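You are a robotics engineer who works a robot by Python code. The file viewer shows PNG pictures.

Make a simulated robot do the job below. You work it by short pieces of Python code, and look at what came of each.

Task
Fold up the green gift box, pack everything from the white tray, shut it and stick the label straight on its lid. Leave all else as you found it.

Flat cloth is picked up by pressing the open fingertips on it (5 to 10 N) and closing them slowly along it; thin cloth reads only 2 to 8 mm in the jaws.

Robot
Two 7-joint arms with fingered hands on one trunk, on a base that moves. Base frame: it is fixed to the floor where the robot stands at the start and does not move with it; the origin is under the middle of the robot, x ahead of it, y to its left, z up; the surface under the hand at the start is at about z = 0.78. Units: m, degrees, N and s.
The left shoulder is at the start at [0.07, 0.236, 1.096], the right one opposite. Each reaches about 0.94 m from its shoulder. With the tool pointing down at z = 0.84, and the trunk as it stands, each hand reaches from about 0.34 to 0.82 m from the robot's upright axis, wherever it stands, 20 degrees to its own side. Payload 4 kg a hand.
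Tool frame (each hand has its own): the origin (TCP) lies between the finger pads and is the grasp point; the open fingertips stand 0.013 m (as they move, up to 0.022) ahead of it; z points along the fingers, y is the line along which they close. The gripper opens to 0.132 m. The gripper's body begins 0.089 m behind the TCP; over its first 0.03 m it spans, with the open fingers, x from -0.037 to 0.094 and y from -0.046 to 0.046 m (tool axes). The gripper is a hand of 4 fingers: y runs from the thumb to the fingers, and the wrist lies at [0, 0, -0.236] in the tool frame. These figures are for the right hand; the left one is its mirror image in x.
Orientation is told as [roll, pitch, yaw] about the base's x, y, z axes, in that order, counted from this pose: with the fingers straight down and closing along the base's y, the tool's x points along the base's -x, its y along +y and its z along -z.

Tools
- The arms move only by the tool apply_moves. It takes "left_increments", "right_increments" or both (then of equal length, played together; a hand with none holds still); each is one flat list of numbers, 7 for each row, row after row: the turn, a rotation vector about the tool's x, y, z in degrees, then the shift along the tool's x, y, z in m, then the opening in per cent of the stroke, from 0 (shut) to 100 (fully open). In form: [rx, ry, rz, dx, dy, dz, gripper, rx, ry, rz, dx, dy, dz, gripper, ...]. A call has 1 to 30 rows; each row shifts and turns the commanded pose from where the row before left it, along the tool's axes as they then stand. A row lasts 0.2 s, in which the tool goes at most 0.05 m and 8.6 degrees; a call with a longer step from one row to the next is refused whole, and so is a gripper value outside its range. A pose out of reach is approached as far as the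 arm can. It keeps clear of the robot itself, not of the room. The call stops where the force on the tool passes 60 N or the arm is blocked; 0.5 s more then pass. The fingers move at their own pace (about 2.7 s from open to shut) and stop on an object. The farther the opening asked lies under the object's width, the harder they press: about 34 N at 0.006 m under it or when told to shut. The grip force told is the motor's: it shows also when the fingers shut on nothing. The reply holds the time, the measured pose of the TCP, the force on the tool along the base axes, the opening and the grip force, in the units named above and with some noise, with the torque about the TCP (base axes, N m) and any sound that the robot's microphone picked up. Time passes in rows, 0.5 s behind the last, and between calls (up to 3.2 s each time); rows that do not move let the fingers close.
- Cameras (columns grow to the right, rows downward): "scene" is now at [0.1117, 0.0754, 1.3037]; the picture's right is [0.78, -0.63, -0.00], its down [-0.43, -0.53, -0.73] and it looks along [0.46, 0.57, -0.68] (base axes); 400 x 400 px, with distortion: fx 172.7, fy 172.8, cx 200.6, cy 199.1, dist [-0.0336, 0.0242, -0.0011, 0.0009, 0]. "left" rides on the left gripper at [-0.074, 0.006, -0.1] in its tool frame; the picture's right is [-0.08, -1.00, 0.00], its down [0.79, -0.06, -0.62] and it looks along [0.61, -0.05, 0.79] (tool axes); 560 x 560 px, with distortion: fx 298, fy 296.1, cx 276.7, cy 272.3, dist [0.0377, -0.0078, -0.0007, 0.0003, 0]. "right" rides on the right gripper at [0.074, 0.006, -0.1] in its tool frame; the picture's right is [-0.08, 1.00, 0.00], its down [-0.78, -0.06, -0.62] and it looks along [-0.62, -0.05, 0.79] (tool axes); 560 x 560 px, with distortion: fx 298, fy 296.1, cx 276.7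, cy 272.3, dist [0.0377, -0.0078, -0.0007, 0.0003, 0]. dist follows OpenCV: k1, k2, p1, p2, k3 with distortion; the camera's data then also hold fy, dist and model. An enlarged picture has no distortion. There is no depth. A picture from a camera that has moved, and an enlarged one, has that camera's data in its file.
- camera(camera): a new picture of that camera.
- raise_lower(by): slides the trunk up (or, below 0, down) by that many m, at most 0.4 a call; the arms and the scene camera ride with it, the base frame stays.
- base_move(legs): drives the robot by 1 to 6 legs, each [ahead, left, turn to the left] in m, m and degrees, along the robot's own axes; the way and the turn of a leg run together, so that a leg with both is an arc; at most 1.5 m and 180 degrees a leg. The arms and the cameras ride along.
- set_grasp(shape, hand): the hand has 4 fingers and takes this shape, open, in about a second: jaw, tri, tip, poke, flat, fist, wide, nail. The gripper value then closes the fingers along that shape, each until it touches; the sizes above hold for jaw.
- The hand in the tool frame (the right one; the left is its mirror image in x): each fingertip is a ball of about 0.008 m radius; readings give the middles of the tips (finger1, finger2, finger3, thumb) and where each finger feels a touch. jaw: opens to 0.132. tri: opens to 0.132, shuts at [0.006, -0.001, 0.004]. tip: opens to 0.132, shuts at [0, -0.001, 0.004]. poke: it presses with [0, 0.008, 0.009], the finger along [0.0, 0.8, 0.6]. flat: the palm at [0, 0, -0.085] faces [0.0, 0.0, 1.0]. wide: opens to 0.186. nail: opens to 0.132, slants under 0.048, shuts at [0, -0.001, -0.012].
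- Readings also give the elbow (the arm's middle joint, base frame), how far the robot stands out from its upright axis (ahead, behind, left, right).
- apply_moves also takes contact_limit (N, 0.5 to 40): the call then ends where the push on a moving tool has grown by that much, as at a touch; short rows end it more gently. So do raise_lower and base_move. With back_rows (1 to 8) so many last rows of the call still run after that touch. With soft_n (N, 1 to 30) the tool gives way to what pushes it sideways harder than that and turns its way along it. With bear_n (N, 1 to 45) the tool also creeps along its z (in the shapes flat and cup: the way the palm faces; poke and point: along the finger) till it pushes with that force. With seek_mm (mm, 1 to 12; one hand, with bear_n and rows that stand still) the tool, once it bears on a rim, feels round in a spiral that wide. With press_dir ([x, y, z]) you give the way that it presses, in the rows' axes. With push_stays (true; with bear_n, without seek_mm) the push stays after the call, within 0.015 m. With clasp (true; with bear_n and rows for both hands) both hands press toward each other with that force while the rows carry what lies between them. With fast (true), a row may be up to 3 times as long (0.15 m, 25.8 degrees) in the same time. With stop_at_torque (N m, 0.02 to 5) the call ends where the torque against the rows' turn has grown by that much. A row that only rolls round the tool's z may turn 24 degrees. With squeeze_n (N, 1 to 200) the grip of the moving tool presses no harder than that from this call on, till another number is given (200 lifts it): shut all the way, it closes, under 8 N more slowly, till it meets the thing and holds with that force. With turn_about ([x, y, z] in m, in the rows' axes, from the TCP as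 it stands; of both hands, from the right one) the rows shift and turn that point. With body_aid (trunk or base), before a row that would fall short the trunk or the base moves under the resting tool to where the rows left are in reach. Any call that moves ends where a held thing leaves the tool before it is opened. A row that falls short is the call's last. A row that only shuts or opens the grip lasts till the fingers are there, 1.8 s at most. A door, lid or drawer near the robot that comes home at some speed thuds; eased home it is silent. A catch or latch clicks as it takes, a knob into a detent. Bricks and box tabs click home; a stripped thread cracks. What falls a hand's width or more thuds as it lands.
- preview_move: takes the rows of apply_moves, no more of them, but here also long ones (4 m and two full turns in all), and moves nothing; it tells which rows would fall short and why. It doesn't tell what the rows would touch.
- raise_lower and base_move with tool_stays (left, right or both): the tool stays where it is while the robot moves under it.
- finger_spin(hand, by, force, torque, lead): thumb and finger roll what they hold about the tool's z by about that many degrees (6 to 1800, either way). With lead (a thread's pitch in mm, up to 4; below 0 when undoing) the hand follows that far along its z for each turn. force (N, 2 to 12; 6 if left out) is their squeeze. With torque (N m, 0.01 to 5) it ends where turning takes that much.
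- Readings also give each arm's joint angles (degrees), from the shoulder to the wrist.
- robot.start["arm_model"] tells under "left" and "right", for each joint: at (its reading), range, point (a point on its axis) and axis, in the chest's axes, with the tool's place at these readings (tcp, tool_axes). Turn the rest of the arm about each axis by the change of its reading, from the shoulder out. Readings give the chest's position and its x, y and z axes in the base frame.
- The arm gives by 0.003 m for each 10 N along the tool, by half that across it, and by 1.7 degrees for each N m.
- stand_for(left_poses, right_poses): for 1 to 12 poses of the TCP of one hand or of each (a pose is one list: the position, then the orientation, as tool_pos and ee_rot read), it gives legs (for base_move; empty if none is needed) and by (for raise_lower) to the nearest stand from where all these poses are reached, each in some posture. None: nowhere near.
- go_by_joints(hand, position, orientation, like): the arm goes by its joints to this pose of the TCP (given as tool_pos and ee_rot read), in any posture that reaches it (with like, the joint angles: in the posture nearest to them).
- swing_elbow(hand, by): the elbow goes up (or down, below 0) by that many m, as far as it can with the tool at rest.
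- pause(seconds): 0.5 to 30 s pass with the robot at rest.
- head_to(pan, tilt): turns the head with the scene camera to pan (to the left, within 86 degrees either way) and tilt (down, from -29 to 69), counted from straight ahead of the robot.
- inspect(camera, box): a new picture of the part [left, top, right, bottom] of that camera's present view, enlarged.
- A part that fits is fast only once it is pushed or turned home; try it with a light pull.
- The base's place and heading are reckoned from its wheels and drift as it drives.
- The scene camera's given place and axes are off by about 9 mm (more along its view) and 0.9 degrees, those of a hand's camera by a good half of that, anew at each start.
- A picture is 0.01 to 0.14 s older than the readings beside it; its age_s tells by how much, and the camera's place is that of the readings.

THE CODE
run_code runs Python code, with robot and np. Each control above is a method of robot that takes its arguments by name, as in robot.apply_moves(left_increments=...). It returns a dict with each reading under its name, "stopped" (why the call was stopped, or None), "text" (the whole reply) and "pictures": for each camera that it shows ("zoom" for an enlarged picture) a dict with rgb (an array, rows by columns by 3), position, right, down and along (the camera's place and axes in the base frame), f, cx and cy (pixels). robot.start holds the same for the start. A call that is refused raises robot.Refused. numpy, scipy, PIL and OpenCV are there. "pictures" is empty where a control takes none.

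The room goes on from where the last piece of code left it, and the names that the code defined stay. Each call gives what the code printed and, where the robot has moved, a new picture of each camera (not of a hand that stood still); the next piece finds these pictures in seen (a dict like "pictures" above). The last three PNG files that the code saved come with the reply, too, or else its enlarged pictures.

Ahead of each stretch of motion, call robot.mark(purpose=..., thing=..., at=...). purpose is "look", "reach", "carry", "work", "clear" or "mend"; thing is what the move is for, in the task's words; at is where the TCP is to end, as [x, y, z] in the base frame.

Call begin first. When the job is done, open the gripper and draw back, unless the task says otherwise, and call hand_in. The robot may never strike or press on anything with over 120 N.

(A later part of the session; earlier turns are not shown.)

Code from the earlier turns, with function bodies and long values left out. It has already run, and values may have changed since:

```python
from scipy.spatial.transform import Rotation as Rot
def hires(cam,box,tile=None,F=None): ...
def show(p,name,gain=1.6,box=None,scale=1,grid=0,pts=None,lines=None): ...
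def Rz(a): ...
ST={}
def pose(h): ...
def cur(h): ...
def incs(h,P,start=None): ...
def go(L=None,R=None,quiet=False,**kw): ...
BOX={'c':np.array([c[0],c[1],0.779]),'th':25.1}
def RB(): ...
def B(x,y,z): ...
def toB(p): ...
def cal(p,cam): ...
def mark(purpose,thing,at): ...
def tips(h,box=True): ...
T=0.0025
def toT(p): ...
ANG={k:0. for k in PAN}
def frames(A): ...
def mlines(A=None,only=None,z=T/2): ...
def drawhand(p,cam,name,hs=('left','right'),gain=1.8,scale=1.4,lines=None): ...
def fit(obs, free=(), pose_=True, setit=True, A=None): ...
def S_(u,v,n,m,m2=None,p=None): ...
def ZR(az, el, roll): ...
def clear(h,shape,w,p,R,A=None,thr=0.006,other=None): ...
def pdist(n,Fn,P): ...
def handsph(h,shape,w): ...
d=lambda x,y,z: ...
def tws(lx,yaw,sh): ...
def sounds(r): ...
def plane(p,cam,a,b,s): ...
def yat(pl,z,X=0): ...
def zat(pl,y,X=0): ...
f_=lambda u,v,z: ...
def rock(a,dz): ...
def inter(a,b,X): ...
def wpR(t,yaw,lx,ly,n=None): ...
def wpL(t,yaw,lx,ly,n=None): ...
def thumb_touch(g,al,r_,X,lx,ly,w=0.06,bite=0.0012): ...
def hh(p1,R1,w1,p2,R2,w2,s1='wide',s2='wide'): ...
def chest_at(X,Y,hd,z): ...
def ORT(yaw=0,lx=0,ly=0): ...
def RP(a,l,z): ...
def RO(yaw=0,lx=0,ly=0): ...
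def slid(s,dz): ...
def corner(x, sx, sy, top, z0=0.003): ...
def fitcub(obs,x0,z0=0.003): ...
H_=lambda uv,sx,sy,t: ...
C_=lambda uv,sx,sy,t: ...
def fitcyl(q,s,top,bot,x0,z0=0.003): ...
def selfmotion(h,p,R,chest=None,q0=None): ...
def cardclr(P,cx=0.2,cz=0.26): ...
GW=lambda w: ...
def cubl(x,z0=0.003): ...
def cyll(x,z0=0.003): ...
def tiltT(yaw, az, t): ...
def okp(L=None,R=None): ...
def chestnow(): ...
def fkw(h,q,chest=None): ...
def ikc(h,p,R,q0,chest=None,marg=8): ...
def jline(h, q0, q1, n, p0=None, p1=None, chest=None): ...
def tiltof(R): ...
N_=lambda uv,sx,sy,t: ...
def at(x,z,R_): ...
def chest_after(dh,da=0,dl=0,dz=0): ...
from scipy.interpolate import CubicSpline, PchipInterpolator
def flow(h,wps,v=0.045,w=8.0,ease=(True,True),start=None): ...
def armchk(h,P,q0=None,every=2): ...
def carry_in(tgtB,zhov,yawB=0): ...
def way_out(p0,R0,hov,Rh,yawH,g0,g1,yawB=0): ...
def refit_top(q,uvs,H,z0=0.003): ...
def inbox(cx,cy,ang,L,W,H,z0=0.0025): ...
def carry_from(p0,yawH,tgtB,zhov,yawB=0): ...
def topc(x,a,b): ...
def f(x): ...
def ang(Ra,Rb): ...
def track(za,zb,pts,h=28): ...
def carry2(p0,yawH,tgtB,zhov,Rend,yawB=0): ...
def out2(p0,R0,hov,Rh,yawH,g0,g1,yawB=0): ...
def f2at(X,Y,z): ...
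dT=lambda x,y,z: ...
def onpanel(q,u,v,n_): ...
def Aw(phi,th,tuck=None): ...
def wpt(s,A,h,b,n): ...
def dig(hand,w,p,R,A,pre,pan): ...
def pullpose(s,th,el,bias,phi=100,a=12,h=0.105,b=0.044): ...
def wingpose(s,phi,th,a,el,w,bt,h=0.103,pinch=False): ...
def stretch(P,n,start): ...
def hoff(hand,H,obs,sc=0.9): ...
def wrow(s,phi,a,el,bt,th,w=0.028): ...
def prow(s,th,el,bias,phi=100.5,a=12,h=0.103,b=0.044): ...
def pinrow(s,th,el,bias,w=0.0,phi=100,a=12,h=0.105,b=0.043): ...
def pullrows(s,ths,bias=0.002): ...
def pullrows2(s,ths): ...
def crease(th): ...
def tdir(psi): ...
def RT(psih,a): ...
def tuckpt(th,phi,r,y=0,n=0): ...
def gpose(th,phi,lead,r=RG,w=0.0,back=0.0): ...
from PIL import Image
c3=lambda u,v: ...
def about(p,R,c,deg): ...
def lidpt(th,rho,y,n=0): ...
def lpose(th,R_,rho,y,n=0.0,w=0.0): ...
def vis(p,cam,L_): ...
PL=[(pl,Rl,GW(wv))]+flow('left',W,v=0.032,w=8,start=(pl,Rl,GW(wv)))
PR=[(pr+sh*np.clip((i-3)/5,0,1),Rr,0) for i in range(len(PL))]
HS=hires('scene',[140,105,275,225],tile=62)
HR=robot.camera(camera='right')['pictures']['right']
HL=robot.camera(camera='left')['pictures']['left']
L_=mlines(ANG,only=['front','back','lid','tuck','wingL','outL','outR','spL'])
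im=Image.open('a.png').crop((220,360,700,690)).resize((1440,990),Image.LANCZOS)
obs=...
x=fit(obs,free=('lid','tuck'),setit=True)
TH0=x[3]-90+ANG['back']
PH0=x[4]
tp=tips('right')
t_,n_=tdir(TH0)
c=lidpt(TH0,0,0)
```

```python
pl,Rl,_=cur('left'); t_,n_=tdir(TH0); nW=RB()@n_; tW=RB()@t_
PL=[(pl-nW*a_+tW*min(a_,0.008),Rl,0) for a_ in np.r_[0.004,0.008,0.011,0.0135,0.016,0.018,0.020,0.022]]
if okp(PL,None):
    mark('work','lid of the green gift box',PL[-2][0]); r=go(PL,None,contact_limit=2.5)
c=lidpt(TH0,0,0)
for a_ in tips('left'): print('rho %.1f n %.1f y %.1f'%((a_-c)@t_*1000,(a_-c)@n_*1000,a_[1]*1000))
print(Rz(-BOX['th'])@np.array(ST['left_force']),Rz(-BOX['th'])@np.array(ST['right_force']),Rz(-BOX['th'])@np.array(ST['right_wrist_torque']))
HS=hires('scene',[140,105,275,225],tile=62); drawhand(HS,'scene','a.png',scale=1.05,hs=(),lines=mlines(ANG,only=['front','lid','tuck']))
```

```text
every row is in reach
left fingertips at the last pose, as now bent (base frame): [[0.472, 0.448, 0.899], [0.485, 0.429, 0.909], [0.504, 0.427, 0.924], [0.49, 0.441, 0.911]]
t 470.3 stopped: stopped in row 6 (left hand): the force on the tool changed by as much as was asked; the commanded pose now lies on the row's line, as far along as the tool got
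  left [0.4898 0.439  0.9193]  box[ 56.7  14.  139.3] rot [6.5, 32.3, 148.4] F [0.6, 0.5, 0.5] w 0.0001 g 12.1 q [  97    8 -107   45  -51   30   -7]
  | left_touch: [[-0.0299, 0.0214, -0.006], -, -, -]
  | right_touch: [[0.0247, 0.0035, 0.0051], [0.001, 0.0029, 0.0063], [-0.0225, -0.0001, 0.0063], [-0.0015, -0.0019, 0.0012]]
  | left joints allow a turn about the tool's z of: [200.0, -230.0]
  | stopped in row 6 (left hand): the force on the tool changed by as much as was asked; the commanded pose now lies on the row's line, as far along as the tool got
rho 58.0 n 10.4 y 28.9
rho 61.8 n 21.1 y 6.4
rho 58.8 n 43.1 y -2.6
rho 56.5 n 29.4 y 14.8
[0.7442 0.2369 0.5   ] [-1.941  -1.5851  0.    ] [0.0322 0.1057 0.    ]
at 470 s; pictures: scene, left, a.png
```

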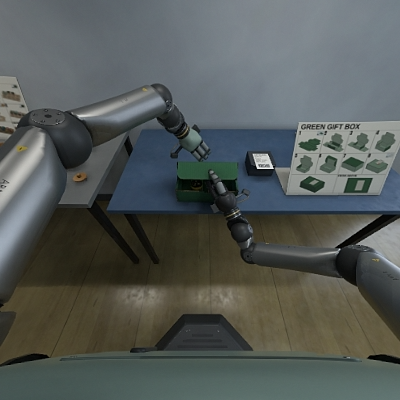

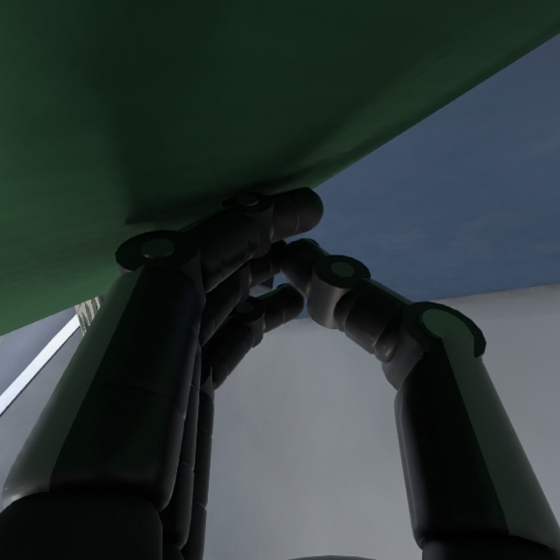

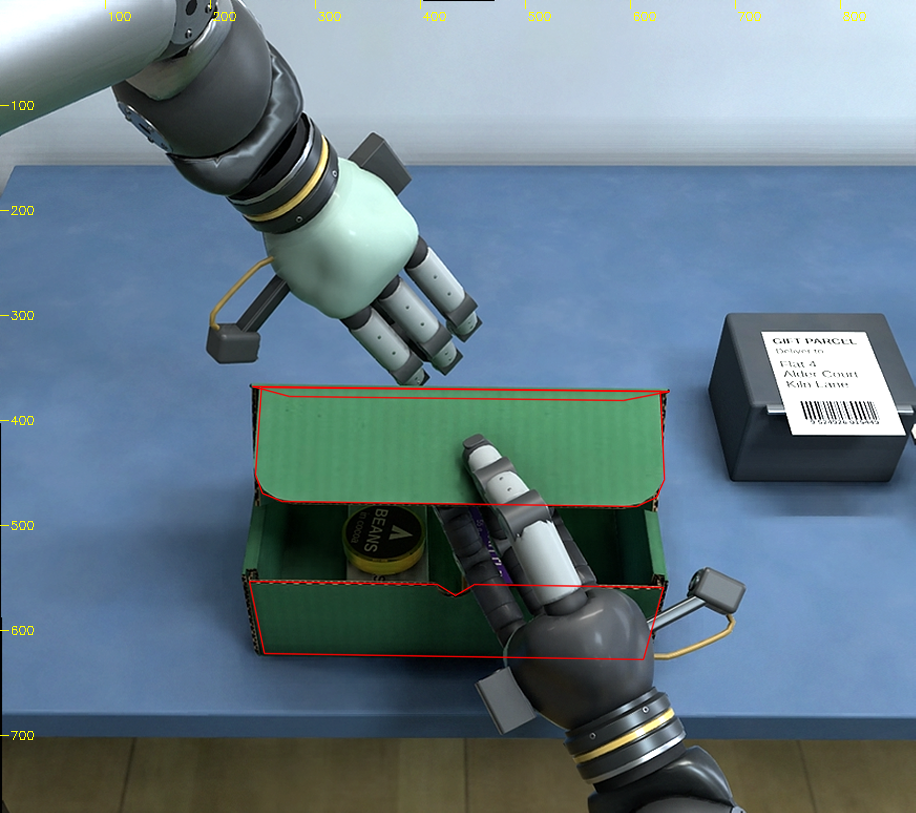

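```python
pl0,Rl0,_=cur('left'); THS=49.8
cL=pl0+Rl0@np.array([-0.0299,0.0214,-0.006]); t_,n_=tdir(THS); hinge=lidpt(THS,0,0)
print('contact rho,n',(toB(cL)-hinge)@t_,(toB(cL)-hinge)@n_,toB(cL)[1])
SPH=[(Rl0.T@(cL+RB()@n_*0.0095-pl0),0.0095),(np.array([-0.0231,-0.0014,0.0028]),0.0085),(np.array([0.0002,0.0077,0.0065]),0.0085),(np.array([0.0008,-0.0044,0.002]),0.009)]
LN0=(toB(cL)-hinge)@n_; LR0=(toB(cL)-hinge)@t_; LY0=toB(cL)[1]
def lrow(th,drho=0.0,R_=None):
    R_=Rl0 if R_ is None else R_
    nW=RB()@tdir(th)[1]; p_=B(*lidpt(th,LR0+drho,LY0,LN0))+nW*SPH[0][1]-R_@SPH[0][0]
    low=min((R_@c_)@nW-r_ for c_,r_ in SPH)-((R_@SPH[0][0])@nW-SPH[0][1])
    return (p_-nW*low,R_,0)
print(np.round((lrow(THS)[0]-pl0)*1000,1))
pr0,Rr0,_=cur('right'); tc0=tips('right')[3]; PS0=TH0+PH0
ROFF=np.array([-0.0025,0,0.0042]); t_,n_=tdir(PS0); R00=(tc0-ROFF-crease(TH0))@t_; N00=(tc0-ROFF-crease(TH0))@n_; print(R00,N00)
zb=RB().T@Rr0[:,2]; PSH0=90+np.degrees(np.arctan2(zb[2],zb[0])); print(PSH0,np.degrees(Rot.from_matrix(RT(PSH0,28).T@Rr0).magnitude()))
def rrow(th,phi,psh,az,w,dr=0.0,dn=0.0):
    R_=RT(psh,az); psi=th+phi; t_,n_=tdir(psi); r_=R00-0.0087*np.radians((psi-PS0)+(PSH0-psh))+dr
    c_=crease(th)+t_*r_+n_*(0.0088+dn)+ROFF; c_[1]=tc0[1]
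    return (B(*c_)-R_@np.array([0,-(max(w,0.003)/2+0.009),0.0035]),R_,GW(w)),r_
us=np.array([0.02,0.06,0.12,0.2,0.29,0.38,0.47,0.56,0.65,0.74,0.83,0.91,0.97,1.0])
PR=[];PL=[];AS=[]
for u in us:
    th=THS+(60-THS)*u; phi=PH0+(104-PH0)*np.interp(u,[0,0.35,1],[0,0.45,1]); psh=PSH0+(62-PSH0)*np.interp(u,[0,0.12,1],[0,0.03,1]); az=28-10*u; w=np.interp(u,[0,0.02,0.56],[0.004,0.006,0.05])
    b,r_=rrow(th,phi,psh,az,w,dr=-0.001*u); PR.append(b); PL.append(lrow(th)); AS.append((th,phi,w))
    print('%.2f th %.1f phi %.0f psh %.0f r %.1f'%(u,th,phi,psh,r_*1000),np.round(toB(b[0])*1000),[o for o in clear('right','wide',w,b[0]-d(*ROFF),b[1],Aw(90,th,phi),0.012,('left','wide',0,PL[-1][0],PL[-1][1]))])
print(np.round((PR[0][0]-pr0)*1000,1)); print(okp(PL,PR))
```

```text
contact rho,n 0.08136034186930695 -0.0009238349329707618 0.02577487314185924
Traceback (most recent call last):
  File "code295", line 8, in lrow
    nW=RB()@tdir(th)[1]; p_=B(*lidpt(th,LR0+drho,LY0,LN0))+nW*SPH[0][1]-R_@SPH[0][0]
                               ~~~~~^^^^^^^^^^^^^^^^^^^^^
  File "code286", line 9, in lidpt
    def lidpt(th,rho,y,n=0): return ppt('lid',0.16+rho,y,Aw(90,th),z=0)+tdir(th)[1]*n
                                    ~~~^^^^^^^^^^^^^^^^^^^^^^^^^^^^^^^^
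  File "code46", line 28, in ppt
    def ppt(n,x,y,A=None,z=T/2): return (frames(A or ANG)[n]@np.array([x,y,z,1]))[:3]
                                         ~~~~~~^^^^^^^^^^
  File "code46", line 26, in frames
    if par: F[n]=F[par]@hinge(p,ax,A.get(n,0))
                        ~~~~~^^^^^^^^^^^^^^^^^
TypeError: 'numpy.ndarray' object is not callable
at 470 s; pictures: none, as the robot has not moved
```

```python
import linecache
exec(''.join(linecache.getlines('code46')[7:9]))
print(np.round((lrow(THS)[0]-pl0)*1000,1))
pr0,Rr0,_=cur('right'); tc0=tips('right')[3]; PS0=TH0+PH0
ROFF=np.array([-0.0025,0,0.0042]); t_,n_=tdir(PS0); R00=(tc0-ROFF-crease(TH0))@t_; N00=(tc0-ROFF-crease(TH0))@n_; print(R00,N00)
zb=RB().T@Rr0[:,2]; PSH0=90+np.degrees(np.arctan2(zb[2],zb[0])); print(PSH0,np.degrees(Rot.from_matrix(RT(PSH0,28).T@Rr0).magnitude()))
def rrow(th,phi,psh,az,w,dr=0.0,dn=0.0):
    R_=RT(psh,az); psi=th+phi; t_,n_=tdir(psi); r_=R00-0.0087*np.radians((psi-PS0)+(PSH0-psh))+dr
    c_=crease(th)+t_*r_+n_*(0.0088+dn)+ROFF; c_[1]=tc0[1]
    return (B(*c_)-R_@np.array([0,-(max(w,0.003)/2+0.009),0.0035]),R_,GW(w)),r_
us=np.array([0.02,0.06,0.12,0.2,0.29,0.38,0.47,0.56,0.65,0.74,0.83,0.91,0.97,1.0])
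PR=[];PL=[];AS=[]
for u in us:
    th=THS+(60-THS)*u; phi=PH0+(104-PH0)*np.interp(u,[0,0.35,1],[0,0.45,1]); psh=PSH0+(62-PSH0)*np.interp(u,[0,0.12,1],[0,0.03,1]); az=28-10*u; w=np.interp(u,[0,0.02,0.56],[0.004,0.006,0.05])
    b,r_=rrow(th,phi,psh,az,w,dr=-0.001*u); PR.append(b); PL.append(lrow(th)); AS.append((th,phi,w))
    print('%.2f th %.1f phi %.0f psh %.0f r %.1f'%(u,th,phi,psh,r_*1000),np.round(toB(b[0])*1000),[o for o in clear('right','wide',w,b[0]-d(*ROFF),b[1],Aw(90,th,phi),0.012,('left','wide',0,PL[-1][0],PL[-1][1]))])
print(np.round(RB().T@(PR[0][0]-pr0)*1000,1)); print(okp(PL,PR))
```

```text
[ 0.  0. -0.]
0.04673997314784396 0.005822623305239821
125.82969935455566 1.5695029945889887
0.02 th 50.0 phi 63 psh 126 r 46.4 [-83. -15. 164.] ['tuck~thd -1']
0.06 th 50.4 phi 65 psh 125 r 45.9 [-82. -15. 160.] ['tuck~thd -1']
0.12 th 51.0 phi 68 psh 124 r 45.1 [-81. -15. 154.] ['front~f3p 8', 'tuck~thd -1']
0.20 th 51.8 phi 73 psh 118 r 43.4 [-79. -14. 145.] ['front~f2p 2', 'tuck~thd -1']
0.29 th 52.8 phi 78 psh 112 r 41.5 [-78. -14. 137.] ['front~f1p -5', 'tuck~thd -1']
0.38 th 53.7 phi 82 psh 106 r 39.6 [-78. -14. 129.] ['front~f1m -9', 'tuck~thd -1']
0.47 th 54.6 phi 85 psh 99 r 38.0 [-79. -14. 121.] ['front~f2m -7', 'tuck~thd -1']
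0.56 th 55.5 phi 88 psh 93 r 36.3 [-81. -14. 115.] ['front~f2m -9', 'tuck~thd -1']
0.65 th 56.4 phi 92 psh 87 r 34.6 [-83. -14. 112.] ['front~f1m -10', 'tuck~thd -2']
0.74 th 57.3 phi 95 psh 80 r 32.9 [-86. -14. 111.] ['front~f1d -9', 'tuck~thd -2']
0.83 th 58.3 phi 98 psh 74 r 31.2 [-88. -14. 110.] ['front~f1d -8', 'tuck~thd -2']
0.91 th 59.1 phi 101 psh 68 r 29.7 [-90. -14. 109.] ['front~f1d -8', 'tuck~thd -2']
0.97 th 59.7 phi 103 psh 64 r 28.6 [-92. -14. 109.] ['front~f1d -6', 'tuck~thd -2']
1.00 th 60.0 phi 104 psh 62 r 28.1 [-93. -14. 109.] ['front~f1d -3', 'tuck~thd -2']
[ 0.2 -0.3 -2.7]
every row is in reach
left fingertips at the last pose, as now bent (base frame): [[0.469, 0.448, 0.895], [0.481, 0.428, 0.905], [0.501, 0.426, 0.92], [0.487, 0.44, 0.907]]
right fingertips at the last pose, as now bent (base frame): [[0.374, 0.339, 0.878], [0.362, 0.358, 0.882], [0.349, 0.377, 0.887], [0.368, 0.36, 0.896]]
True
at 470 s; pictures: scene
```

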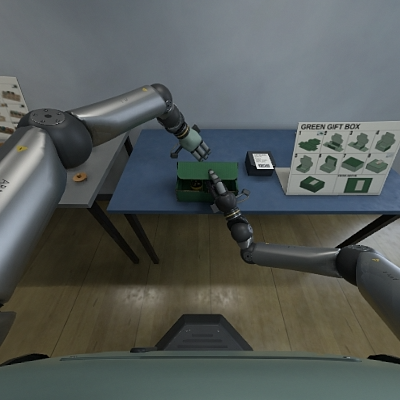

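```python
def fclr(th,phi,psh,az,w):
    b,r_=rrow(th,phi,psh,az,w); nm,C,rad=handsph('right','wide',w); F=frames(Aw(90,th,phi))
    isf=np.array([not n.startswith('th') for n in nm]); Pb=((b[0]+C@b[1].T)-BOX['c'])@RB()
    a_=(pdist('tuck',F['tuck'],Pb[isf]-ROFF)-rad[isf]).min()
    f_=min((pdist('front',F['front'],Pb[isf]-o_)-rad[isf]).min() for o_ in(ROFF*0,ROFF))
    return a_*1000,f_*1000,r_*1000
for th,phi in((50,64),(50.5,72),(52,82),(55,93),(60,104),(66,104),(71,103)):
    print('th',th,'phi',phi)
    for psh in(115,100,85,70,55,45):
        print('  psh',psh,' '.join('w%d:%3.0f/%3.0f'%((w*1000,)+fclr(th,phi,psh,20,w)[:2]) for w in(0.015,0.025,0.035,0.045,0.06)),'r %.0f'%fclr(th,phi,psh,20,0.03)[2])
```

```text
th 50 phi 64
  psh 115 w15: 14/ 20 w25: 24/ 10 w35: 34/  2 w45: 44/ -5 w60: 50/-10 r 45
  psh 100 w15: 11/ 31 w25: 21/ 23 w35: 31/ 14 w45: 41/  7 w60: 51/ -4 r 42
  psh 85 w15:  7/ 40 w25: 16/ 32 w35: 24/ 23 w45: 33/ 15 w60: 48/  3 r 40
  psh 70 w15: -0/ 46 w25:  8/ 39 w35: 16/ 33 w45: 26/ 26 w60: 40/ 13 r 38
  psh 55 w15: -7/ 56 w25: -0/ 49 w35: 10/ 42 w45: 19/ 35 w60: 34/ 27 r 36
  psh 45 w15: -8/ 61 w25: -2/ 54 w35:  7/ 48 w45: 17/ 44 w60: 32/ 40 r 34
th 50.5 phi 72
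  psh 115 w15: 13/ 13 w25: 23/  3 w35: 33/ -5 w45: 43/ -9 w60: 50/-11 r 43
  psh 100 w15:  9/ 25 w25: 18/ 16 w35: 28/  7 w45: 37/ -0 w60: 51/ -8 r 41
  psh 85 w15:  3/ 34 w25: 11/ 25 w35: 20/ 17 w45: 29/  8 w60: 44/ -3 r 39
  psh 70 w15: -4/ 40 w25:  3/ 33 w35: 12/ 27 w45: 22/ 20 w60: 37/  7 r 37
  psh 55 w15: -8/ 50 w25: -2/ 44 w35:  7/ 36 w45: 17/ 29 w60: 32/ 22 r 34
  psh 45 w15: -8/ 55 w25: -4/ 48 w35:  6/ 43 w45: 15/ 38 w60: 30/ 35 r 33
th 52 phi 82
  psh 115 w15: 10/  3 w25: 20/ -6 w35: 29/ -9 w45: 38/-11 w60: 51/-11 r 42
  psh 100 w15:  5/ 15 w25: 13/  6 w35: 22/ -2 w45: 31/ -9 w60: 45/-10 r 39
  psh 85 w15: -3/ 24 w25:  5/ 16 w35: 14/  7 w45: 24/ -1 w60: 38/ -7 r 37
  psh 70 w15: -8/ 31 w25: -2/ 24 w35:  8/ 18 w45: 18/ 11 w60: 33/ -2 r 35
  psh 55 w15: -8/ 41 w25: -4/ 35 w35:  5/ 27 w45: 15/ 20 w60: 30/ 15 r 33
  psh 45 w15: -8/ 47 w25: -5/ 40 w35:  5/ 34 w45: 15/ 30 w60: 30/ 28 r 31
th 55 phi 93
  psh 115 w15:  5/-10 w25: 14/-11 w35: 22/-10 w45: 31/-11 w60: 46/-11 r 40
  psh 100 w15: -2/  2 w25:  6/ -7 w35: 14/-10 w45: 24/-10 w60: 39/-10 r 37
  psh 85 w15: -8/ 12 w25: -2/  4 w35:  8/ -5 w45: 18/-10 w60: 33/ -8 r 35
  psh 70 w15: -8/ 19 w25: -4/ 12 w35:  5/  6 w45: 15/ -1 w60: 30/ -8 r 33
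  psh 55 w15: -8/ 30 w25: -5/ 23 w35:  5/ 16 w45: 15/  9 w60: 30/  9 r 30
  psh 45 w15: -2/ 36 w25:  0/ 29 w35:  8/ 23 w45: 17/ 20 w60: 31/ 21 r 29
th 60 phi 104
  psh 115 w15: -3/-11 w25:  5/-10 w35: 14/-11 w45: 24/-11 w60: 38/-11 r 37
  psh 100 w15: -8/-10 w25: -2/-10 w35:  8/-10 w45: 18/-10 w60: 33/-10 r 35
  psh 85 w15: -8/ -3 w25: -4/ -8 w35:  5/-10 w45: 15/-10 w60: 30/ -9 r 33
  psh 70 w15: -7/  4 w25: -5/ -2 w35:  5/ -8 w45: 15/ -7 w60: 30/ -8 r 30
  psh 55 w15:  1/ 15 w25:  4/  8 w35: 11/  1 w45: 19/  0 w60: 33/ 10 r 28
  psh 45 w15:  7/ 20 w25: 12/ 14 w35: 17/ 10 w45: 25/ 10 w60: 38/ 20 r 26
th 66 phi 104
  psh 115 w15: -5/-10 w25:  2/-11 w35: 11/-11 w45: 21/-11 w60: 36/-10 r 36
  psh 100 w15: -8/-10 w25: -2/-10 w35:  7/-10 w45: 17/-10 w60: 32/-10 r 34
  psh 85 w15: -8/-10 w25: -4/ -9 w35:  5/ -9 w45: 15/ -9 w60: 30/ -8 r 32
  psh 70 w15: -4/ -8 w25: -2/ -8 w35:  6/ -8 w45: 16/ -8 w60: 31/ -2 r 29
  psh 55 w15:  5/  0 w25:  9/ -6 w35: 15/ -0 w45: 23/  6 w60: 36/ 16 r 27
  psh 45 w15: 10/  5 w25: 16/  2 w35: 22/  7 w45: 29/ 15 w60: 42/ 26 r 26
th 71 phi 103
  psh 115 w15: -7/-10 w25: -0/-10 w35: 10/-10 w45: 19/-11 w60: 34/-11 r 36
  psh 100 w15: -8/-10 w25: -4/-10 w35:  6/-10 w45: 16/-10 w60: 31/-10 r 33
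  psh 85 w15: -8/ -9 w25: -5/ -9 w35:  5/ -9 w45: 15/ -8 w60: 30/ -8 r 31
  psh 70 w15: -2/ -8 w25:  1/ -8 w35:  8/ -8 w45: 17/ -4 w60: 32/  2 r 29
  psh 55 w15:  7/ -8 w25: 12/ -2 w35: 17/  4 w45: 25/ 10 w60: 38/ 20 r 26
  psh 45 w15: 12/ -4 w25: 19/  4 w35: 25/ 11 w45: 32/ 19 w60: 45/ 30 r 25
at 470 s; pictures: none, as the robot has not moved
```

```python
KN=np.array([(49.8,62.5,124.5,0.005),(50,64,117,0.015),(50.2,66,100,0.028),(50.6,69,82,0.038),(51.2,74,66,0.046),(52.8,83,56,0.054),(55.8,94,52,0.06),(60,104,52,0.06)])
ki=np.array([0,1,3.2,5.5,7.6,9.8,12,14.5]); ii=np.r_[np.arange(0,14),13.9,14.5]
PR=[];PL=[]
for i_ in ii:
    th,phi,psh,w=[float(PchipInterpolator(ki,KN[:,c_])(i_)) for c_ in range(4)]; az=28-8*min(i_/10,1); dr=0.0023*(w-0.005)/0.055
    b,r_=rrow(th,phi,psh,az,w,dr=dr); PR.append(b); PL.append(lrow(th))
    print('%.1f th %.1f phi %.0f psh %.0f w %.0f r %.1f'%(i_,th,phi,psh,w*1000,r_*1000),np.round(toB(b[0])*1000),np.round(fclr(th,phi,psh,az,w)[:2]),[o for o in clear('right','wide',w,b[0]-d(*ROFF),b[1],Aw(90,th,phi),0.006,('left','wide',0,PL[-1][0],PL[-1][1]))])
I_=np.array(incs('right',PR)).reshape(-1,7); print(np.round(np.linalg.norm(I_[:,:3],axis=1),1))
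ok=okp(PL,PR) and np.linalg.norm(I_[:,:3],axis=1).max()<8.6; print(ok)
```

```text
0.0 th 49.8 phi 62 psh 124 w 5 r 46.4 [-83. -15. 165.] [ 1. 24.] ['tuck~thd -1']
1.0 th 50.0 phi 64 psh 117 w 15 r 45.4 [-82. -15. 159.] [13. 19.] ['tuck~thd -1']
2.0 th 50.1 phi 65 psh 109 w 22 r 44.4 [-82. -14. 155.] [20. 17.] ['tuck~thd -1']
3.0 th 50.2 phi 66 psh 102 w 27 r 43.3 [-83. -14. 151.] [22. 17.] ['tuck~thd -1']
4.0 th 50.3 phi 67 psh 94 w 32 r 42.1 [-85. -14. 148.] [23. 18.] ['tuck~thd -1']
5.0 th 50.5 phi 68 psh 86 w 36 r 40.9 [-88. -14. 146.] [23. 18.] ['tuck~thd -1']
6.0 th 50.7 phi 70 psh 78 w 40 r 39.5 [-90. -14. 144.] [21. 17.] ['tuck~thd -1']
7.0 th 51.0 phi 72 psh 70 w 44 r 38.1 [-93. -14. 142.] [20. 19.] ['tuck~thd -2']
8.0 th 51.4 phi 75 psh 64 w 48 r 36.8 [-96. -14. 139.] [21. 17.] ['tuck~thd -2']
9.0 th 52.1 phi 79 psh 59 w 51 r 35.5 [-98. -14. 136.] [23. 14.] ['tuck~thd -2']
10.0 th 53.0 phi 84 psh 55 w 55 r 34.3 [-100.  -14.  132.] [25. 13.] ['tuck~thd -2']
11.0 th 54.3 phi 89 psh 53 w 58 r 33.1 [-101.  -14.  126.] [28. 13.] ['tuck~thd -2']
12.0 th 55.8 phi 94 psh 52 w 60 r 32.0 [-102.  -14.  120.] [30. 13.] ['tuck~thd -2']
13.0 th 57.4 phi 98 psh 52 w 60 r 31.1 [-101.  -14.  115.] [32. 12.] ['tuck~thd -2']
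13.9 th 58.9 phi 102 psh 52 w 60 r 30.3 [-101.  -14.  111.] [33. 12.] ['tuck~thd -3']
14.5 th 60.0 phi 104 psh 52 w 60 r 29.9 [-101.  -14.  107.] [35. 13.] ['tuck~thd -3']
[1.5 7.5 7.7 7.8 7.9 7.9 7.9 8.1 6.3 5.  3.4 2.4 1.1 0.  0.  0. ]
every row is in reach
left fingertips at the last pose, as now bent (base frame): [[0.469, 0.448, 0.895], [0.481, 0.428, 0.905], [0.501, 0.425, 0.92], [0.487, 0.44, 0.907]]
right fingertips at the last pose, as now bent (base frame): [[0.365, 0.336, 0.874], [0.353, 0.355, 0.88], [0.341, 0.374, 0.886], [0.361, 0.358, 0.893]]
True
at 470 s; pictures: scene
```

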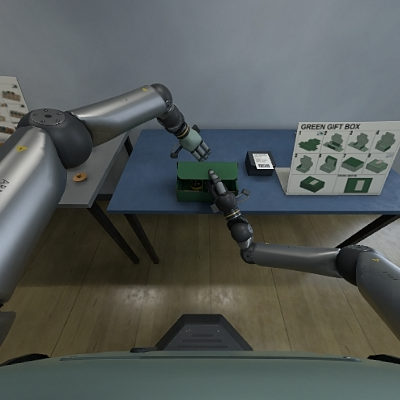

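```python
mark('work','tuck flap of the gift box lid',PR[-1][0])
r=go(PL[:10],PR[:10],contact_limit=20)
def fb(): print('FL',np.round(Rz(-BOX['th'])@np.array(ST['left_force']),1),'FR',np.round(Rz(-BOX['th'])@np.array(ST['right_force']),1),'thumb',np.round(tips('right')[3]*1000,1),ST['right_fingertips'][3])
fb()
HS=hires('scene',[140,105,275,225],tile=62); drawhand(HS,'scene','a.png',scale=1.05,hs=(),lines=mlines(Aw(90,52.1,79),only=['front','lid','tuck']))
HR=robot.camera(camera='right')['pictures']['right']
L_=mlines(Aw(90,52.1,79),only=['front','lid','tuck'])
show(cal(HR,'right'),'c.png',1.6,scale=1.3,lines=vis(HR,'right',L_))
```

```text
t 473.8 stopped: None
  left [0.4889 0.4396 0.9181]  box[ 56.1  14.8 138.1] rot [6.5, 32.3, 148.4] F [0.2, -0.2, 0.6] w 0.0001 g 12.0 q [  97    9 -107   46  -50   29   -7]
  right [0.3563 0.3546 0.9188]  box[-98.8 -13.9 138.8] rot [-60.8, -10.5, 129.9] F [-0.8, -1.0, 2.6] w 0.051 g 0.1 q [ 53  42 -69 123 -24 -60 -80]
  | right_touch: [-, -, -, [0.0022, -0.0298, 0.0096]]
  | left joints allow a turn about the tool's z of: [200.0, -230.0]
  | right joints allow a turn about the tool's z of: [210.0, -150.0]
FL [ 0.1 -0.3  0.6] FR [-1.1 -0.6  2.6] thumb [-77.6 -13.4 167.8] [0.0006, -0.0358, 0.0033]
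at 474 s; pictures: scene, right, a.png, c.png
```

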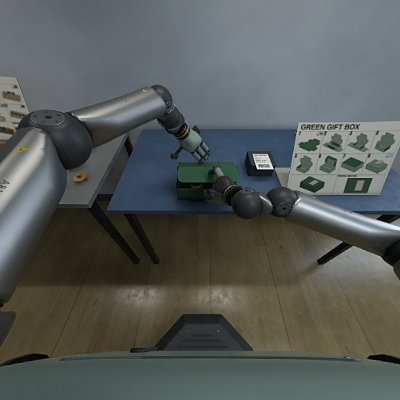

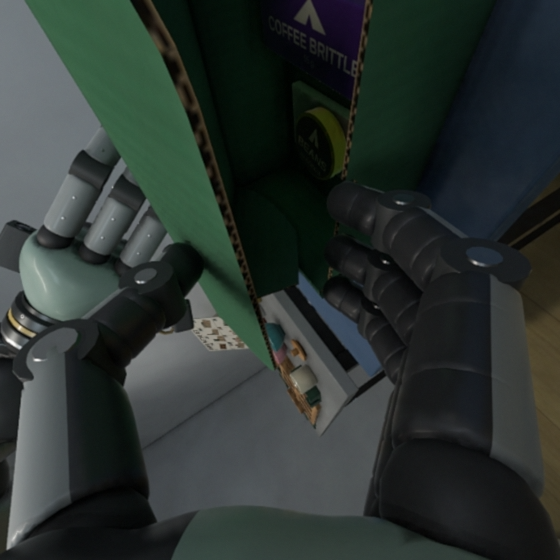

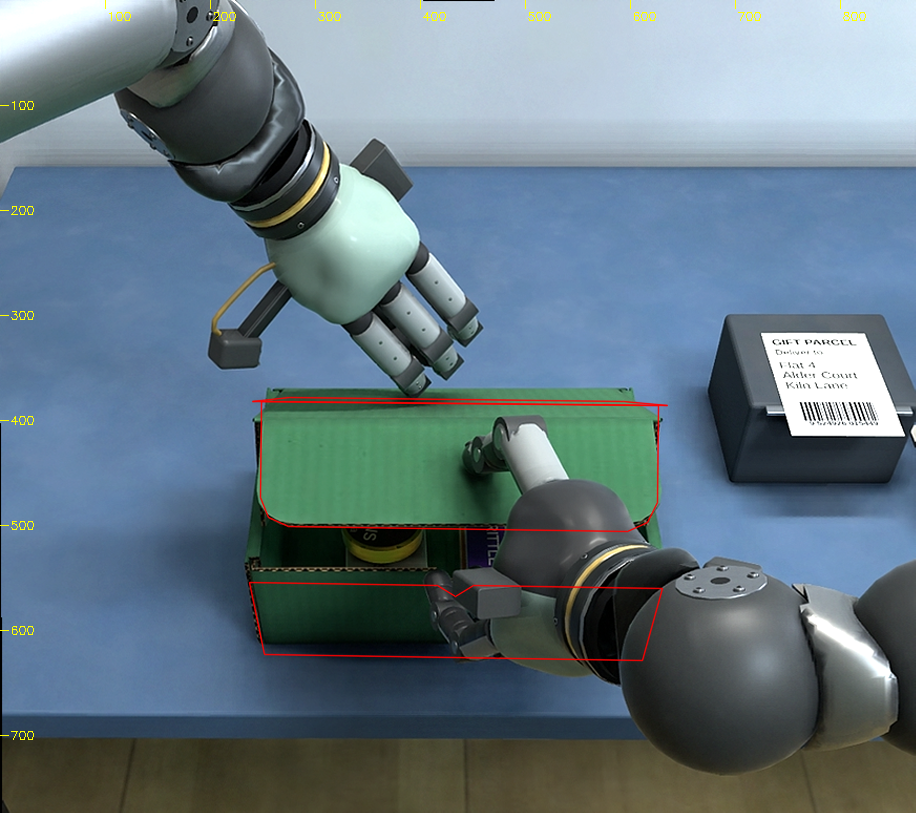

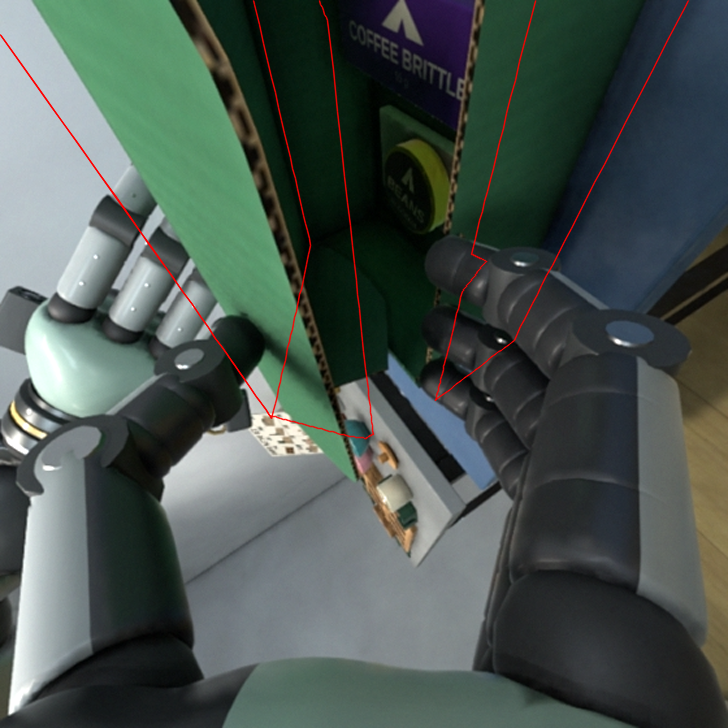

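```python
drawhand(HS,'scene','a.png',scale=1.05,hs=())
im=Image.open('a.png').crop((220,360,700,690)).resize((1440,990),Image.LANCZOS); im.save('b.png')
show(cal(HR,'right'),'c.png',1.6,scale=1.6,grid=50)
```

```text
at 474 s; pictures: a.png, b.png, c.png
```

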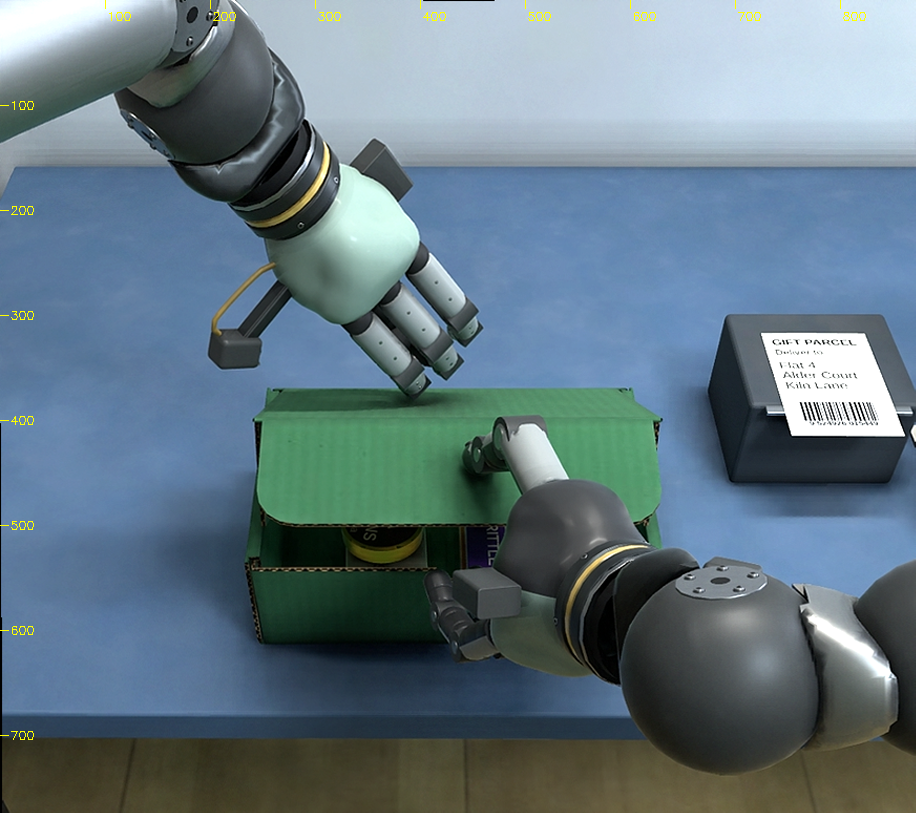

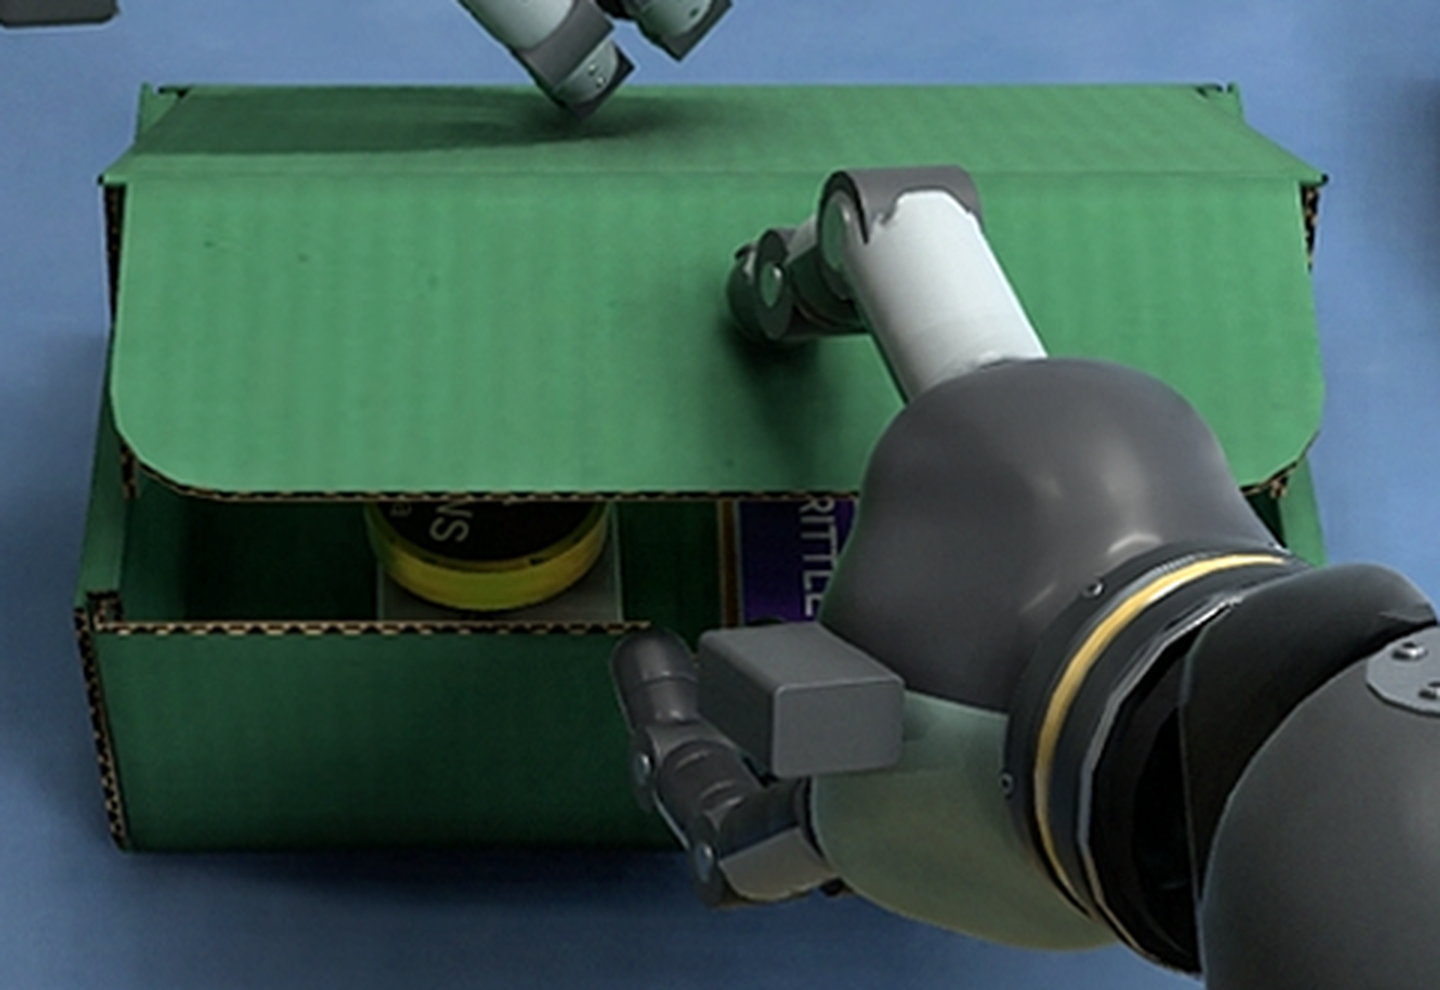

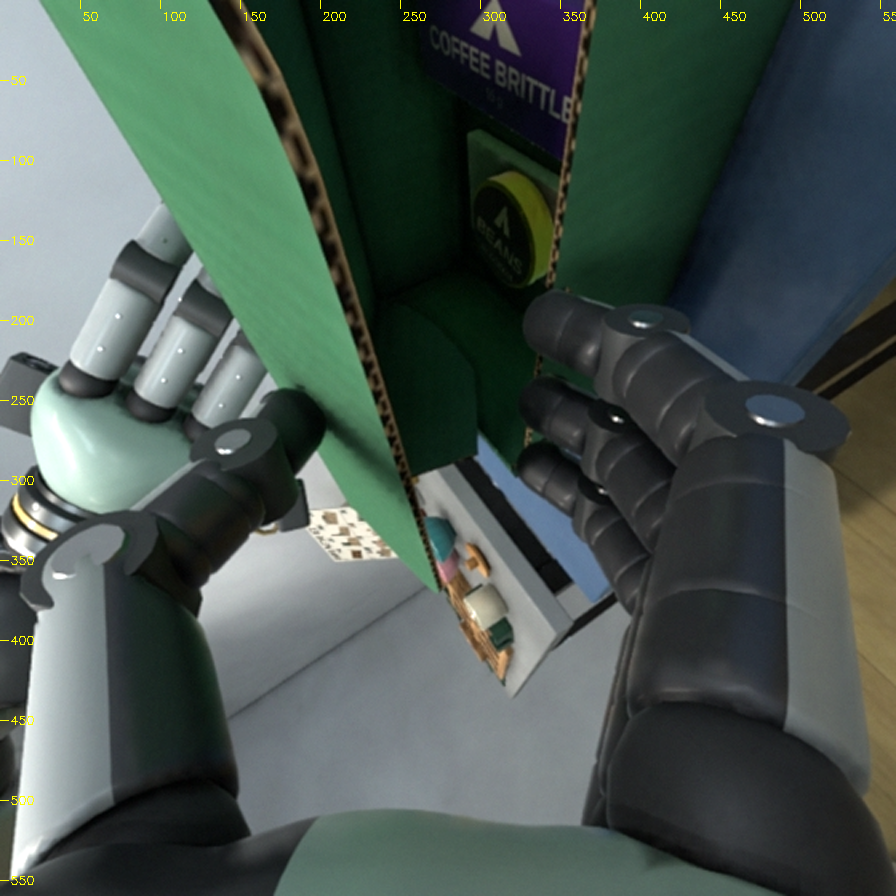

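```python
k=1.05
obs=[S_(*c3(103,178),'lid',(0.321,0.1185,0)),S_(*c3(1325,178),'lid',(0.321,-0.1185,0)),
 S_(*c3(400,490),'tuck',(0.391,0.09,0),(0.391,-0.09,0)),S_(*c3(800,491),'tuck',(0.391,0.09,0),(0.391,-0.09,0)),
 S_(*c3(200,621),'front',(-0.16,0.1,T),(-0.16,-0.1,T)),S_(*c3(600,621),'front',(-0.16,0.1,T),(-0.16,-0.1,T)),
 S_(*c3(200,849),'floor',(-0.0845,0.1,0.001),(-0.0845,-0.1,0.001)),S_(*c3(600,850),'floor',(-0.0845,0.1,0.001),(-0.0845,-0.1,0.001)),
 S_(*c3(300,85),'back',(0.1605,0.1,0),(0.1605,-0.1,0)),S_(*c3(1100,85),'back',(0.1605,0.1,0),(0.1605,-0.1,0))]
x=fit(obs,free=('lid','tuck'),setit=True); TH1=x[3]-90+ANG['back']; PH1=x[4]; print(TH1,PH1)
def rel():
    t_,n_=tdir(TH1+PH1); c=crease(TH1); a_=tips('right')[3]; print('thumb r %.1f n %.1f y %.1f'%((a_-c)@t_*1000,(a_-c)@n_*1000,a_[1]*1000))
    t_,n_=tdir(TH1); c=lidpt(TH1,0,0); p_,R_=pose('left')
    for c_,r_ in SPH[:2]: a_=toB(p_+R_@c_); print('left rho %.1f gap %.1f y %.1f'%((a_-c)@t_*1000,((a_-c)@n_-r_)*1000,a_[1]*1000))
rel()
L_=mlines(ANG,only=['front','lid','tuck','wingL'])
show(cal(HR,'right'),'c.png',1.6,scale=1.6,lines=vis(HR,'right',L_)); drawhand(HS,'scene','a.png',scale=1.05,hs=('left','right'),lines=L_)
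```

```text
moved [12.2  0.8] turned 0.8 table [ 143. -428.] 0.3 {'lid': 59.2, 'tuck': 43.3} res [2.2, 3.0, 0.0, 0.0, 0.5, 0.8, 0.1, 0.1, 1.5, 1.1]
58.636518318657224 43.337775124993776
thumb r 34.8 n 13.9 y -13.0
left rho 88.9 gap 3.9 y 25.7
left rho 66.4 gap 3.2 y 28.7
at 474 s; pictures: c.png, a.png
```

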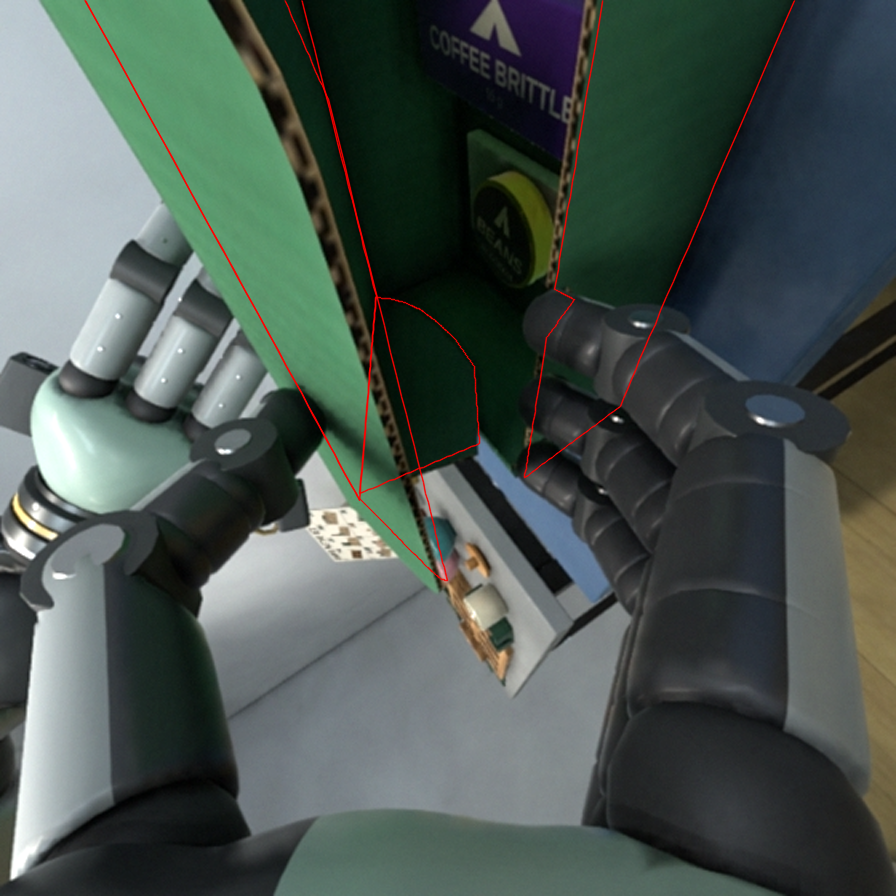

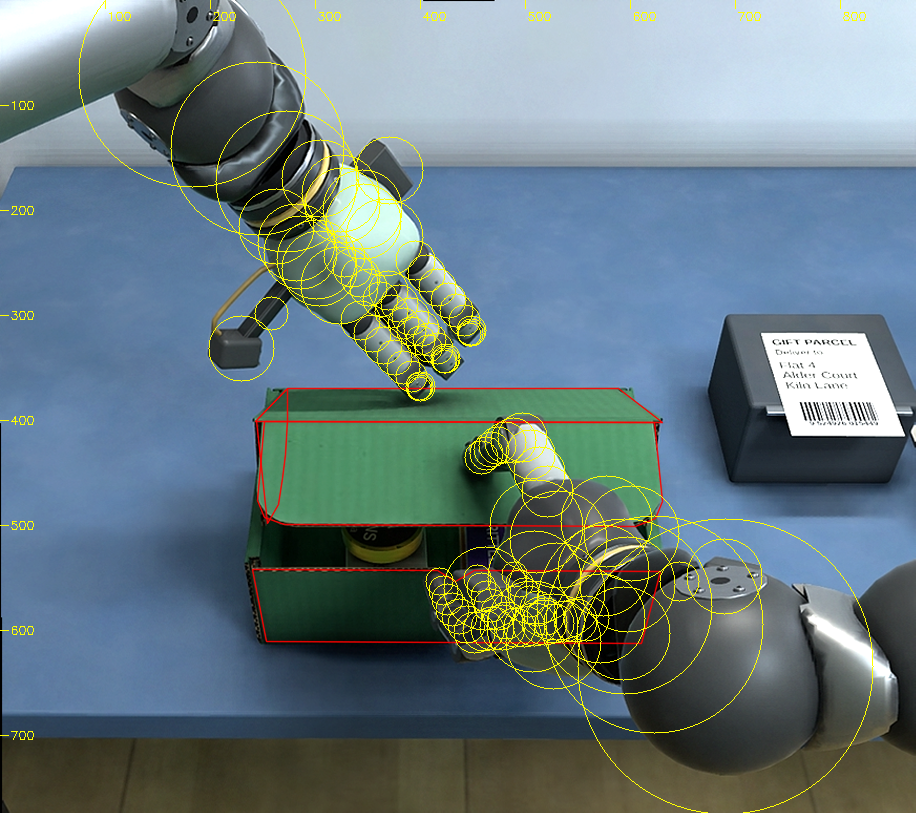

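```python
pl,Rl=pose('left'); ql=np.array(ST['left_joint angles']); print(ST.get('trunk travel'),[ (k_,ST[k_]) for k_ in ST if 'trunk' in k_])
res=[]; F55=frames(Aw(90,54,45))
for w in(0.004,0.03,0.06,0.09):
 nm,C,rad=handsph('left','wide',w)
 for jn,j in(('th',30),('f1',0),('f2',10),('f3',20)):
  for az in range(-90,1,15):
   for el in(45,55,65,75):
    for ro in range(-120,121,20):
        R_=ZR(az,el,ro); p_=B(0.085+rad[j],0.005,0.068)-R_@C[j]
        Pb=((p_+C@R_.T)-BOX['c'])@RB(); far=np.linalg.norm(C-C[j],axis=1)>0.02
        D=np.minimum(pdist('lid',F55['lid'],Pb),pdist('back',F55['back'],Pb))-rad
        if D.min()<-0.0015 or D[far].min()<0.003 or (Pb[:,2]-rad).min()<0.02: continue
        wr=p_-R_[:,2]*0.236; dist=np.linalg.norm(toT(wr)-np.array([-0.5,-0.184,0.316]))
        res.append((round(dist,3),w,jn,az,el,ro,round(D[far].min()*1000),round(np.degrees(Rot.from_matrix(Rl.T@R_).magnitude())),p_,R_))
res.sort(key=lambda a:a[0]); print(len(res), np.linalg.norm(toT(pl-Rl[:,2]*0.236)-np.array([-0.5,-0.184,0.316])))
n_=0
for a_ in res:
    if a_[7]>75: continue
    q,e=ikc('left',a_[8],a_[9],ql); print(a_[:8],np.round(q).astype(int),round(e,1)); n_+=1
    if n_>25: break
```

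```text
None [('trunk travel left (down, up)', [-0.653, 0.287])]
25 0.645702189741873
(np.float64(0.743), 0.004, 'f1', -75, 65, -80, 4, 63) [  87   -9 -147   12  -15   56   84] 31.4
(np.float64(0.753), 0.06, 'f1', -75, 75, -80, 4, 64) [  89   -9 -147   15  -27   53   74] 40.5
(np.float64(0.757), 0.03, 'f1', -75, 75, -80, 4, 64) [  89  -10 -147   15  -27   53   76] 42.5
(np.float64(0.761), 0.03, 'f1', -90, 45, -100, 5, 74) [  80   -1 -135   10    0   61   94] 44.3
(np.float64(0.761), 0.03, 'f1', -90, 55, -100, 5, 71) [  83   -4 -145   10    0   61   99] 42.0
(np.float64(0.763), 0.004, 'f1', -90, 45, -100, 7, 74) [  81   -2 -135   10    0   60   94] 44.8
(np.float64(0.763), 0.03, 'f1', -90, 65, -100, 5, 70) [  86   -7 -147   12  -13   60   91] 43.3
(np.float64(0.764), 0.004, 'f1', -90, 55, -100, 6, 71) [  83   -5 -145   10    0   60  100] 43.3
(np.float64(0.764), 0.06, 'f1', -90, 75, -100, 3, 71) [  89   -9 -147   15  -27   56   80] 47.1
(np.float64(0.767), 0.004, 'f1', -90, 65, -100, 6, 70) [  86   -8 -147   12  -13   59   92] 45.3
(np.float64(0.769), 0.03, 'f1', -90, 75, -100, 5, 71) [  89  -10 -147   15  -26   55   82] 49.8
(np.float64(0.774), 0.004, 'f1', -90, 75, -100, 5, 71) [  89  -11 -147   15  -26   55   83] 52.2
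(np.float64(0.779), 0.09, 'f1', -90, 75, -80, 5, 52) [  88   -8 -147   14  -25   54   61] 55.4
at 474 s; pictures: none, as the robot has not moved
```

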